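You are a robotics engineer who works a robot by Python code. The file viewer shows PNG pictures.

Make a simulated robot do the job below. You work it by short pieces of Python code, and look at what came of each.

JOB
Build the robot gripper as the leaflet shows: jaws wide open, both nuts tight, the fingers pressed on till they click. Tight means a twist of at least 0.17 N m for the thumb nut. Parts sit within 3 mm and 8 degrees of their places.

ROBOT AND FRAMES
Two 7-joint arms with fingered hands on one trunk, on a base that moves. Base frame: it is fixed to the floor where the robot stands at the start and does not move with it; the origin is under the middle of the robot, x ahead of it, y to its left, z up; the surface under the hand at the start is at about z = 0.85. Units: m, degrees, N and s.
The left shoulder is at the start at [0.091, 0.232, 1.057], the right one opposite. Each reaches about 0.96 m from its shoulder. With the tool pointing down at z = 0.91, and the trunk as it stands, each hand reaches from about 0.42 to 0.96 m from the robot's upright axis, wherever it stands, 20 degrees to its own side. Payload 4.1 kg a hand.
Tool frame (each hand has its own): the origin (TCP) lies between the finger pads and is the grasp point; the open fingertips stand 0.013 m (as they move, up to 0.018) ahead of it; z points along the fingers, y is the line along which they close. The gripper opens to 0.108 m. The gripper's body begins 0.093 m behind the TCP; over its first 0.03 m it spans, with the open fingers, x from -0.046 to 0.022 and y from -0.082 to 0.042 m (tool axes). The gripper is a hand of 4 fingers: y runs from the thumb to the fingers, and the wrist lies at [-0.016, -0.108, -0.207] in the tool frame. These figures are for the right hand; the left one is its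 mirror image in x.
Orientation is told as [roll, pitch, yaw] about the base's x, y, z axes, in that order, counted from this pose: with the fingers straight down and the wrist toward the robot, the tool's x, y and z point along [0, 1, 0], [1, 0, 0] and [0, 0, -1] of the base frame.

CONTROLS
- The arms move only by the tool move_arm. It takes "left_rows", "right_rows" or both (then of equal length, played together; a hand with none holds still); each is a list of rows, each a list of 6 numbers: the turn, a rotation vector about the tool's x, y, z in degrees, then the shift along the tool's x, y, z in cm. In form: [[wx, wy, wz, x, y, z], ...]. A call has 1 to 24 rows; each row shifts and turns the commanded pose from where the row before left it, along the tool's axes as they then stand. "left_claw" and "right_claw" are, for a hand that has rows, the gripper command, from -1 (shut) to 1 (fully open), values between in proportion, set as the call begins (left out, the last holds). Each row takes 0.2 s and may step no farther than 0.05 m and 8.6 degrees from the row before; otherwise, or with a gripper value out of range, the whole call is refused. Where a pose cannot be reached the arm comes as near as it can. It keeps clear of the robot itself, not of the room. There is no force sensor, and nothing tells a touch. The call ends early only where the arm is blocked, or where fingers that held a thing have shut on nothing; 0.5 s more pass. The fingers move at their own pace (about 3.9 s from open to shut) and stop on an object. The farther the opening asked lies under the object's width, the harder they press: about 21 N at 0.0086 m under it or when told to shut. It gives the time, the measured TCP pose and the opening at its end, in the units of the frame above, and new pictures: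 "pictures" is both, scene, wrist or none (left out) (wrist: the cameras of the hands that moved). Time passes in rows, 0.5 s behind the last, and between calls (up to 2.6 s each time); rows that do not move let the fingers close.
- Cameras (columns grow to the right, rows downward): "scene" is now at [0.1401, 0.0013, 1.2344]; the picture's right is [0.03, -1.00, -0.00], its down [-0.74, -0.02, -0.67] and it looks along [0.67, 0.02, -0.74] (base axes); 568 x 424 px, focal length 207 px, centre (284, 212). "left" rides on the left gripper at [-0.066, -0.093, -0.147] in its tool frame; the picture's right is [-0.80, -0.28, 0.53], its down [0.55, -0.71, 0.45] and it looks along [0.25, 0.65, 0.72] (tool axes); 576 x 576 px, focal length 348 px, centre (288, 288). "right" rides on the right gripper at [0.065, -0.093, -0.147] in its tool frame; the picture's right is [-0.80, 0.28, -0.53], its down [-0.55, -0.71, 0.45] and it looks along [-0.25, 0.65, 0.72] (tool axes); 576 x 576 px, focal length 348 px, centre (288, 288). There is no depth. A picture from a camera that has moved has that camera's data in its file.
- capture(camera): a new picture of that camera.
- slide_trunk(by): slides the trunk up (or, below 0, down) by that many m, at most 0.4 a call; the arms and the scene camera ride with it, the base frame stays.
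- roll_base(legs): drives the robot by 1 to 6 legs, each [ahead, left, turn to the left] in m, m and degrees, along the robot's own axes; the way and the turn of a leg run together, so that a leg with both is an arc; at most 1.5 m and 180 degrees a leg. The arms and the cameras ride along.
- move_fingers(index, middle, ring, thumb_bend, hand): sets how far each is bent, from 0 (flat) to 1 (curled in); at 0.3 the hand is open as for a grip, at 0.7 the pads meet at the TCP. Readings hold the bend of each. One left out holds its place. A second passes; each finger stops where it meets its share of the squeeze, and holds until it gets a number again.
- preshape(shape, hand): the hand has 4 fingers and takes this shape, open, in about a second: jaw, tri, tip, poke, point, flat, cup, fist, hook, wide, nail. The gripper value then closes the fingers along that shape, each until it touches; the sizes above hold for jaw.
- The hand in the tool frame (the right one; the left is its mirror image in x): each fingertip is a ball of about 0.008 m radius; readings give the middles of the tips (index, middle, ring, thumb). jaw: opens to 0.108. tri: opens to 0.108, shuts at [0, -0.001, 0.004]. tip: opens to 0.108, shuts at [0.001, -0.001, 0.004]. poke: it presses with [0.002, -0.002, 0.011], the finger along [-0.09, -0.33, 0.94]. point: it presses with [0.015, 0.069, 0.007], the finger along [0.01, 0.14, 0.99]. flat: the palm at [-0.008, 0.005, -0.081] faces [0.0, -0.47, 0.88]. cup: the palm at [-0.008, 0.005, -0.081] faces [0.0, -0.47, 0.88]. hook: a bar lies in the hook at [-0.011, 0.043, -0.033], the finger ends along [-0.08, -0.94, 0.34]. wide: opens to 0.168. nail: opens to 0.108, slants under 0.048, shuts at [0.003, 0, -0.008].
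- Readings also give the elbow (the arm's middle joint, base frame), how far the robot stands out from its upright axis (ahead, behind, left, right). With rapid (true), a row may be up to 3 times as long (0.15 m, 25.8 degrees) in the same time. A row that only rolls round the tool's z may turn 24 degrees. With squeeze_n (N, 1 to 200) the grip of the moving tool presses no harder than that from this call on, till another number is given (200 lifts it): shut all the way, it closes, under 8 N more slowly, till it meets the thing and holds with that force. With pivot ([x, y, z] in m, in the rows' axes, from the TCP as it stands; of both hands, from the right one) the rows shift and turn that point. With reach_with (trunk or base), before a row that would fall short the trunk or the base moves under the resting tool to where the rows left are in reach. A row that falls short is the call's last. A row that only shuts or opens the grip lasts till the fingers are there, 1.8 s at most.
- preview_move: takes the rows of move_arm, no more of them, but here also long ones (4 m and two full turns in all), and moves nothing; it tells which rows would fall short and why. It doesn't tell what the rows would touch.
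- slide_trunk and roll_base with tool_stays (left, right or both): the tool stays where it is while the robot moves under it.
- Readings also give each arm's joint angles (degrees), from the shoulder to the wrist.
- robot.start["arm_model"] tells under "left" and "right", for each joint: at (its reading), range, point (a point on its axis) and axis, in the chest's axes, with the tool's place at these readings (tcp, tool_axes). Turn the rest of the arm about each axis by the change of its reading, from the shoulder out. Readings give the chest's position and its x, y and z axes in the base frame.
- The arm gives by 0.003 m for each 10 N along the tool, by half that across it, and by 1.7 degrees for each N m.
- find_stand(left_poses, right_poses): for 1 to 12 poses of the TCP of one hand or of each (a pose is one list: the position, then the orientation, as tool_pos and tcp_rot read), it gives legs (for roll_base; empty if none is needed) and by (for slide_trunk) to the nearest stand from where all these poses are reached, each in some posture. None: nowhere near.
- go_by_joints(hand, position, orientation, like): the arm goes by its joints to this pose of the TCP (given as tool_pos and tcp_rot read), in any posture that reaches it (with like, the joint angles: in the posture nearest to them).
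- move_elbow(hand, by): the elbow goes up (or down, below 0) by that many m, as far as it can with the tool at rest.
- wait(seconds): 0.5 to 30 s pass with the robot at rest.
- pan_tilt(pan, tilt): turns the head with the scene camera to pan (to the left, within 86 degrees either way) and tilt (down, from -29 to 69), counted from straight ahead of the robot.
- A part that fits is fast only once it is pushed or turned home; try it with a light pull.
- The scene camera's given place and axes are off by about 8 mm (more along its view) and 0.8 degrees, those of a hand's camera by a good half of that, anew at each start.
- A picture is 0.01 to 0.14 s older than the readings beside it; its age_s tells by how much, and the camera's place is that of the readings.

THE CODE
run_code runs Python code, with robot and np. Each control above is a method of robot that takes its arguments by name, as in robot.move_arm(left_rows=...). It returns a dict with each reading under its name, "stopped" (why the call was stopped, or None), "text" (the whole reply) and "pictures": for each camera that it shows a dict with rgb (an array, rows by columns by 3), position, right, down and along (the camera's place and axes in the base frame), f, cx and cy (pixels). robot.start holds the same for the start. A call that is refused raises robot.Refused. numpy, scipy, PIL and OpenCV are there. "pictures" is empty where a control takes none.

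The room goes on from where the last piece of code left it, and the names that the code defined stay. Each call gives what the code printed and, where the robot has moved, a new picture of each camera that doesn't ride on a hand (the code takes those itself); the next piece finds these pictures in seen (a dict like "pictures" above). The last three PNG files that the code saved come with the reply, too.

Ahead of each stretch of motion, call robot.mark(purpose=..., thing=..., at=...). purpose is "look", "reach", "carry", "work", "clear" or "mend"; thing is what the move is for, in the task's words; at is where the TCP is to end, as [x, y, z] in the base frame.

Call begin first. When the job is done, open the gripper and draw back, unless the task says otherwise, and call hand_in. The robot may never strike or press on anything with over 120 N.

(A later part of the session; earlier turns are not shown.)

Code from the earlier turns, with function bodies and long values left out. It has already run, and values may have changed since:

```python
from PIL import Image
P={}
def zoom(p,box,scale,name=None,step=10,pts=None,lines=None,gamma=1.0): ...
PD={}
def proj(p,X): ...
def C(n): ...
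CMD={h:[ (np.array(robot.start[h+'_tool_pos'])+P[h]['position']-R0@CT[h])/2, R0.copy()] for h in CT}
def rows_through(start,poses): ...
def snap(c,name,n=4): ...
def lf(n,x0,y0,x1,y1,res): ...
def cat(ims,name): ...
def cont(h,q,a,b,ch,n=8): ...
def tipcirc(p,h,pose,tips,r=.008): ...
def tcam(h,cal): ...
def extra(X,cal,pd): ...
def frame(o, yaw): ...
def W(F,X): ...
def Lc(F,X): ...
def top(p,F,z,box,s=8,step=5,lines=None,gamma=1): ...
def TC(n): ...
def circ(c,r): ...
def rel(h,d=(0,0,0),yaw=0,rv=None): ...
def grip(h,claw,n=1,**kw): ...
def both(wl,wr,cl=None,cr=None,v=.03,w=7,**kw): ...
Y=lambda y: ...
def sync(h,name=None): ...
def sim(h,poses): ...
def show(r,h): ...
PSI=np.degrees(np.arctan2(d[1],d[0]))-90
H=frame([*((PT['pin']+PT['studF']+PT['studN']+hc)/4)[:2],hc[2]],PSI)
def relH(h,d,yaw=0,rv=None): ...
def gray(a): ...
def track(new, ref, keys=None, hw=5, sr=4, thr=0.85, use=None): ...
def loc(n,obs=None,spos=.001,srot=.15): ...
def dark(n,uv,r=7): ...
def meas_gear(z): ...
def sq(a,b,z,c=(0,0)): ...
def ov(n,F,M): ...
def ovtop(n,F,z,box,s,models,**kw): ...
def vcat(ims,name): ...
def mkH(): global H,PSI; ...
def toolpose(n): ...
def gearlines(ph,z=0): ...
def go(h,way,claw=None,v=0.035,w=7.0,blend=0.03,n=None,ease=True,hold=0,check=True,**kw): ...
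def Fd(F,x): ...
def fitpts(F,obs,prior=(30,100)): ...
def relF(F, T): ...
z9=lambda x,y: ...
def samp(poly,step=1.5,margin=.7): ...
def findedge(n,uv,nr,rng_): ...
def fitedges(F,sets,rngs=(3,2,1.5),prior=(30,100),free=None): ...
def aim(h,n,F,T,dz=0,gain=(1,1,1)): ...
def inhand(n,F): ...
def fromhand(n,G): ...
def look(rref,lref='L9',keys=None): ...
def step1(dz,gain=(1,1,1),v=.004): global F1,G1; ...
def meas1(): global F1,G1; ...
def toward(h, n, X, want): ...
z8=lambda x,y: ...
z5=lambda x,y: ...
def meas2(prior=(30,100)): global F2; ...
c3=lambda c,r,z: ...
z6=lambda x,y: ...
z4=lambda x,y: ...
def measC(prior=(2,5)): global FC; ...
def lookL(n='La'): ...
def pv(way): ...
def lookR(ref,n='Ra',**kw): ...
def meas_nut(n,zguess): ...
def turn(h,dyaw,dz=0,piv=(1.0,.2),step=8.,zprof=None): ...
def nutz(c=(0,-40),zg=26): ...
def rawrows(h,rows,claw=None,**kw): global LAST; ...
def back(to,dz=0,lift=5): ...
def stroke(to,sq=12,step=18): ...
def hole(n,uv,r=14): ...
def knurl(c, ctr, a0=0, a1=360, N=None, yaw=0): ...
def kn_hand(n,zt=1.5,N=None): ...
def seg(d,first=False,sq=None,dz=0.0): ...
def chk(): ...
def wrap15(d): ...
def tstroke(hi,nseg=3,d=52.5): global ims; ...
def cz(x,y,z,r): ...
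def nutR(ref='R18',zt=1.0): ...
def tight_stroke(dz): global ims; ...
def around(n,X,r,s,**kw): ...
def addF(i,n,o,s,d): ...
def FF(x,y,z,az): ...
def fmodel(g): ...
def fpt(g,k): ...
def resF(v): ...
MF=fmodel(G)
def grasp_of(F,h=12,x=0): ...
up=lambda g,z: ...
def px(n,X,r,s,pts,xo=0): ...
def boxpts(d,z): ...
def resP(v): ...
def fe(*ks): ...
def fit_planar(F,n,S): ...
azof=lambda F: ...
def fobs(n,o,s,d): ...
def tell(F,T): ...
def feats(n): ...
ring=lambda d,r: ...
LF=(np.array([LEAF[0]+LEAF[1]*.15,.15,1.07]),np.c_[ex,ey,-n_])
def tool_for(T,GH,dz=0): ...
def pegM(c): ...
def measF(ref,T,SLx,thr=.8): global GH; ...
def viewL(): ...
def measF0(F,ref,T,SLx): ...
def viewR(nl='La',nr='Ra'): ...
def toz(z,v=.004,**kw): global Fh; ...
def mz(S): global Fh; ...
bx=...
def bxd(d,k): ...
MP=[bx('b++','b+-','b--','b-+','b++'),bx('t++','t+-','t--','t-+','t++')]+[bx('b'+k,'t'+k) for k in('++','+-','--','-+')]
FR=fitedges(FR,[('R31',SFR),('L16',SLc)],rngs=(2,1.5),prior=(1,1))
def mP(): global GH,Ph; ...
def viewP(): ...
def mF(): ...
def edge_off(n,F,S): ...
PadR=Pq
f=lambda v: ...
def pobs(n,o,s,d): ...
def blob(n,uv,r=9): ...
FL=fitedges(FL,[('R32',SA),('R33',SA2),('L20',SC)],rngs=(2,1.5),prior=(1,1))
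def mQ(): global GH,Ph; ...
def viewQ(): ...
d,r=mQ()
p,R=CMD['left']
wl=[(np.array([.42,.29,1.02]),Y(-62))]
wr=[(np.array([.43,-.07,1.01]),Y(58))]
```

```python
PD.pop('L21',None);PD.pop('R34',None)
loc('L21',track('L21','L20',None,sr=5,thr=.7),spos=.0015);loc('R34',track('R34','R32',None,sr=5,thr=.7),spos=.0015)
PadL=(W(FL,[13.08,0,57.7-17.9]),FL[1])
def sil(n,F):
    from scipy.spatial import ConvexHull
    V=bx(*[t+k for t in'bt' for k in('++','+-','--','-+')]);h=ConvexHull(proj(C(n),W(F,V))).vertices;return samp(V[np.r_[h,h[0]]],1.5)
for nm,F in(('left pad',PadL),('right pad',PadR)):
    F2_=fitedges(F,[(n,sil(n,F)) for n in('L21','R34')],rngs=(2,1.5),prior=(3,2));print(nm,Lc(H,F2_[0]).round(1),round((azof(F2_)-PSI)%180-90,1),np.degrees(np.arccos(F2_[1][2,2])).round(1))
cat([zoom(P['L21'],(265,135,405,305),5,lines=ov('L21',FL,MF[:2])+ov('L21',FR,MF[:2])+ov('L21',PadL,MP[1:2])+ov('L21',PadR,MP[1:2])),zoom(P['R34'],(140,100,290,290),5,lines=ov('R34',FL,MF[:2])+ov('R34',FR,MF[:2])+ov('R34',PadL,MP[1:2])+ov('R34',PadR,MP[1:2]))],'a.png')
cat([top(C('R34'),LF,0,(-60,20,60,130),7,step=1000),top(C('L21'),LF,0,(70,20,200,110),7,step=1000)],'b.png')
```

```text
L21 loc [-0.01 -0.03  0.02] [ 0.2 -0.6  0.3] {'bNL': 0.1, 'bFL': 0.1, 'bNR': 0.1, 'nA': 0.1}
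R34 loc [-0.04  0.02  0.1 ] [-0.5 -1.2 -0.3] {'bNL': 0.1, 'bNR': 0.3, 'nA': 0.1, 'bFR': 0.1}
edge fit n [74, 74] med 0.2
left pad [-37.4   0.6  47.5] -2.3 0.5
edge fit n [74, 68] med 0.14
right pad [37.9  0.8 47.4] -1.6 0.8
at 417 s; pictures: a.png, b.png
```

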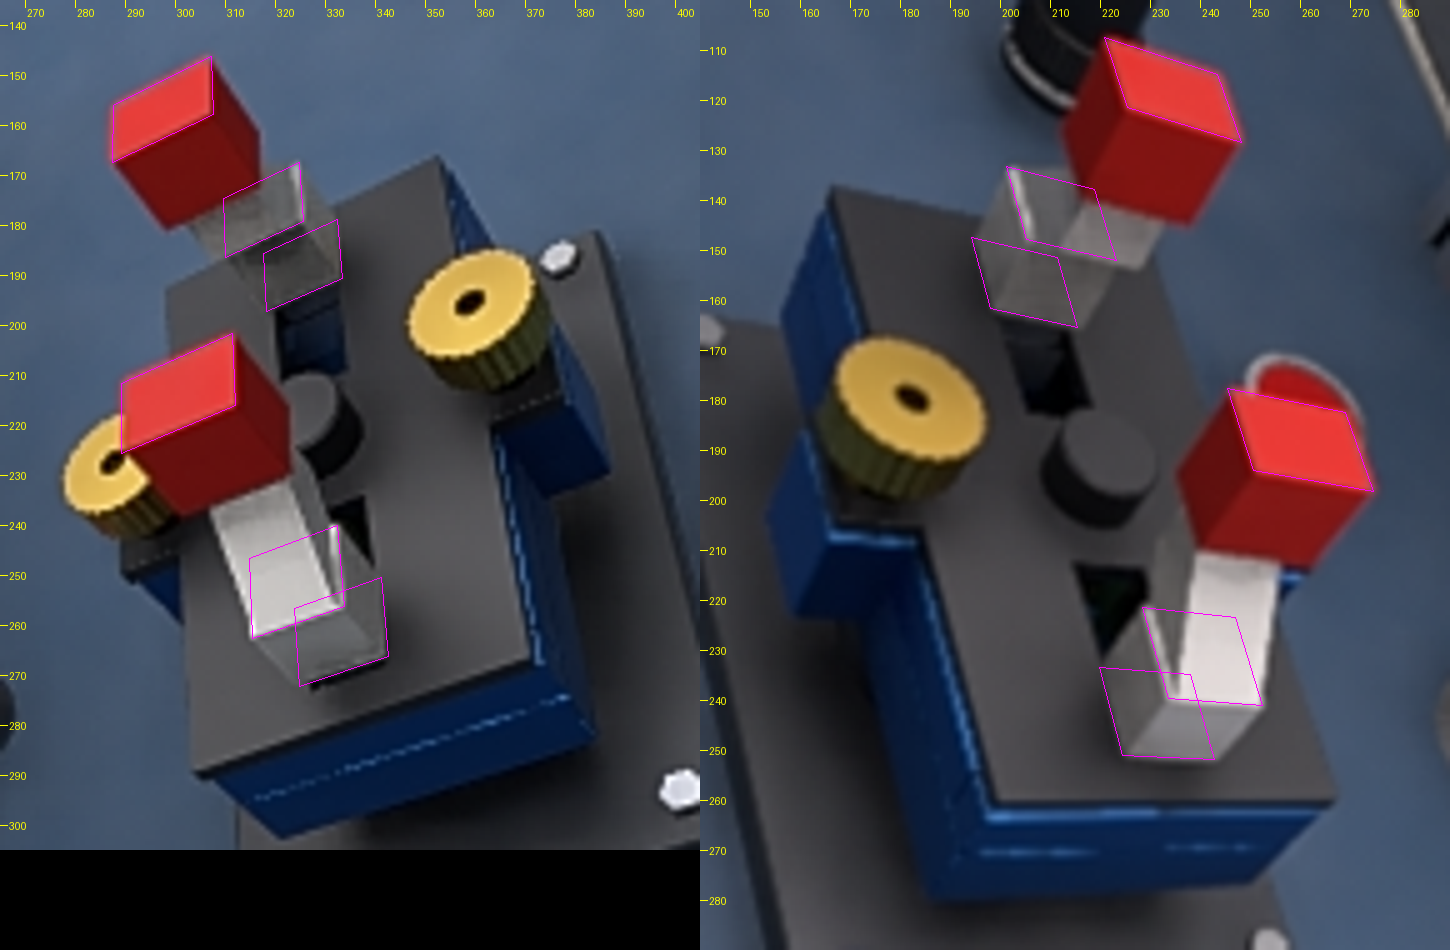

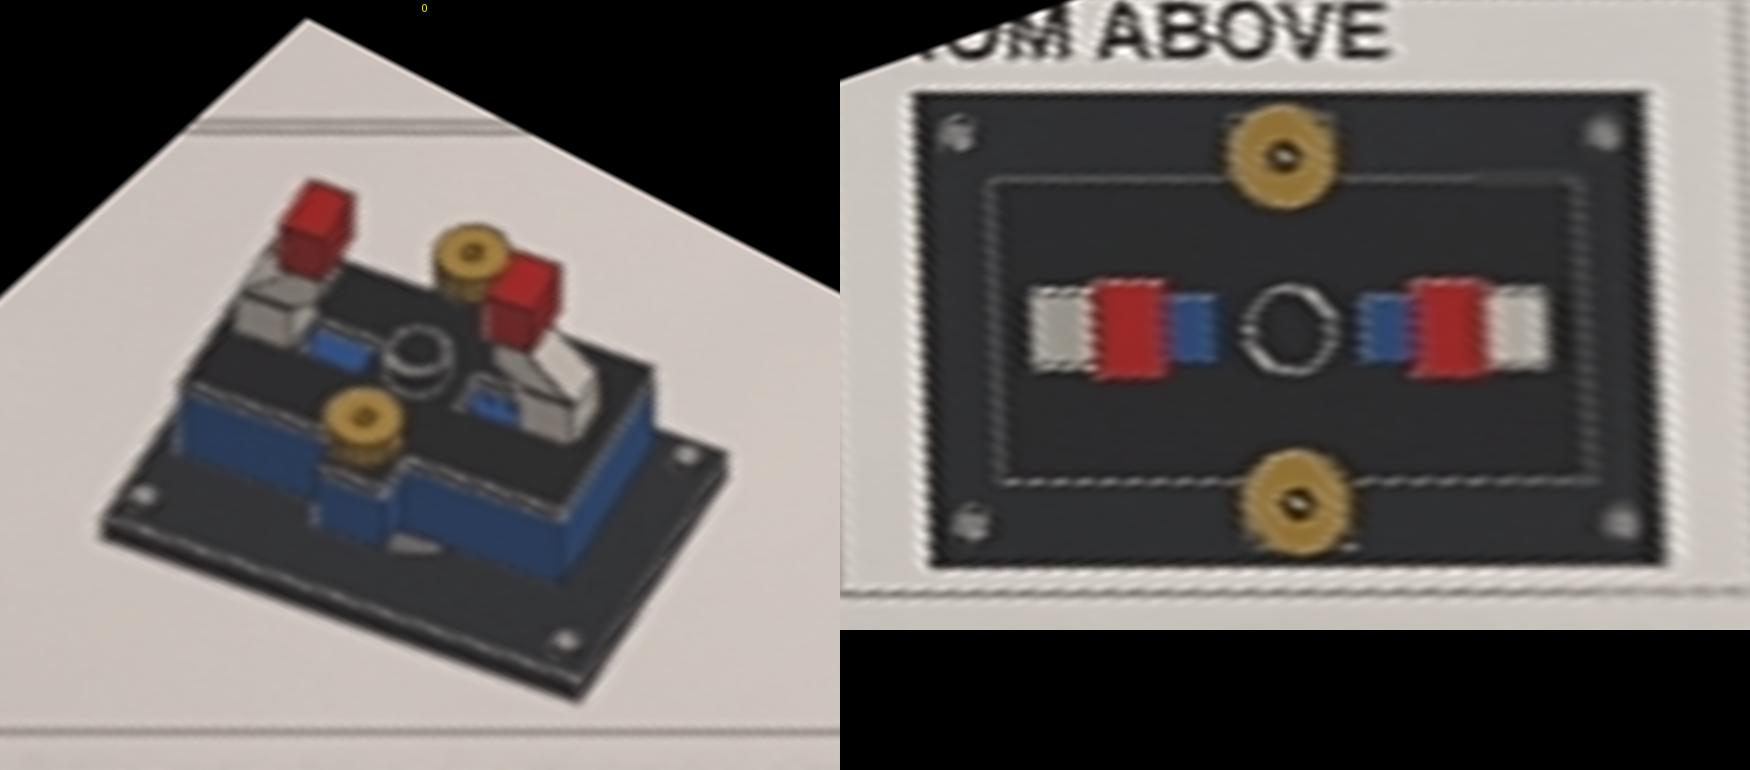

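Request:
hand_in()

```text
Handed in.
```

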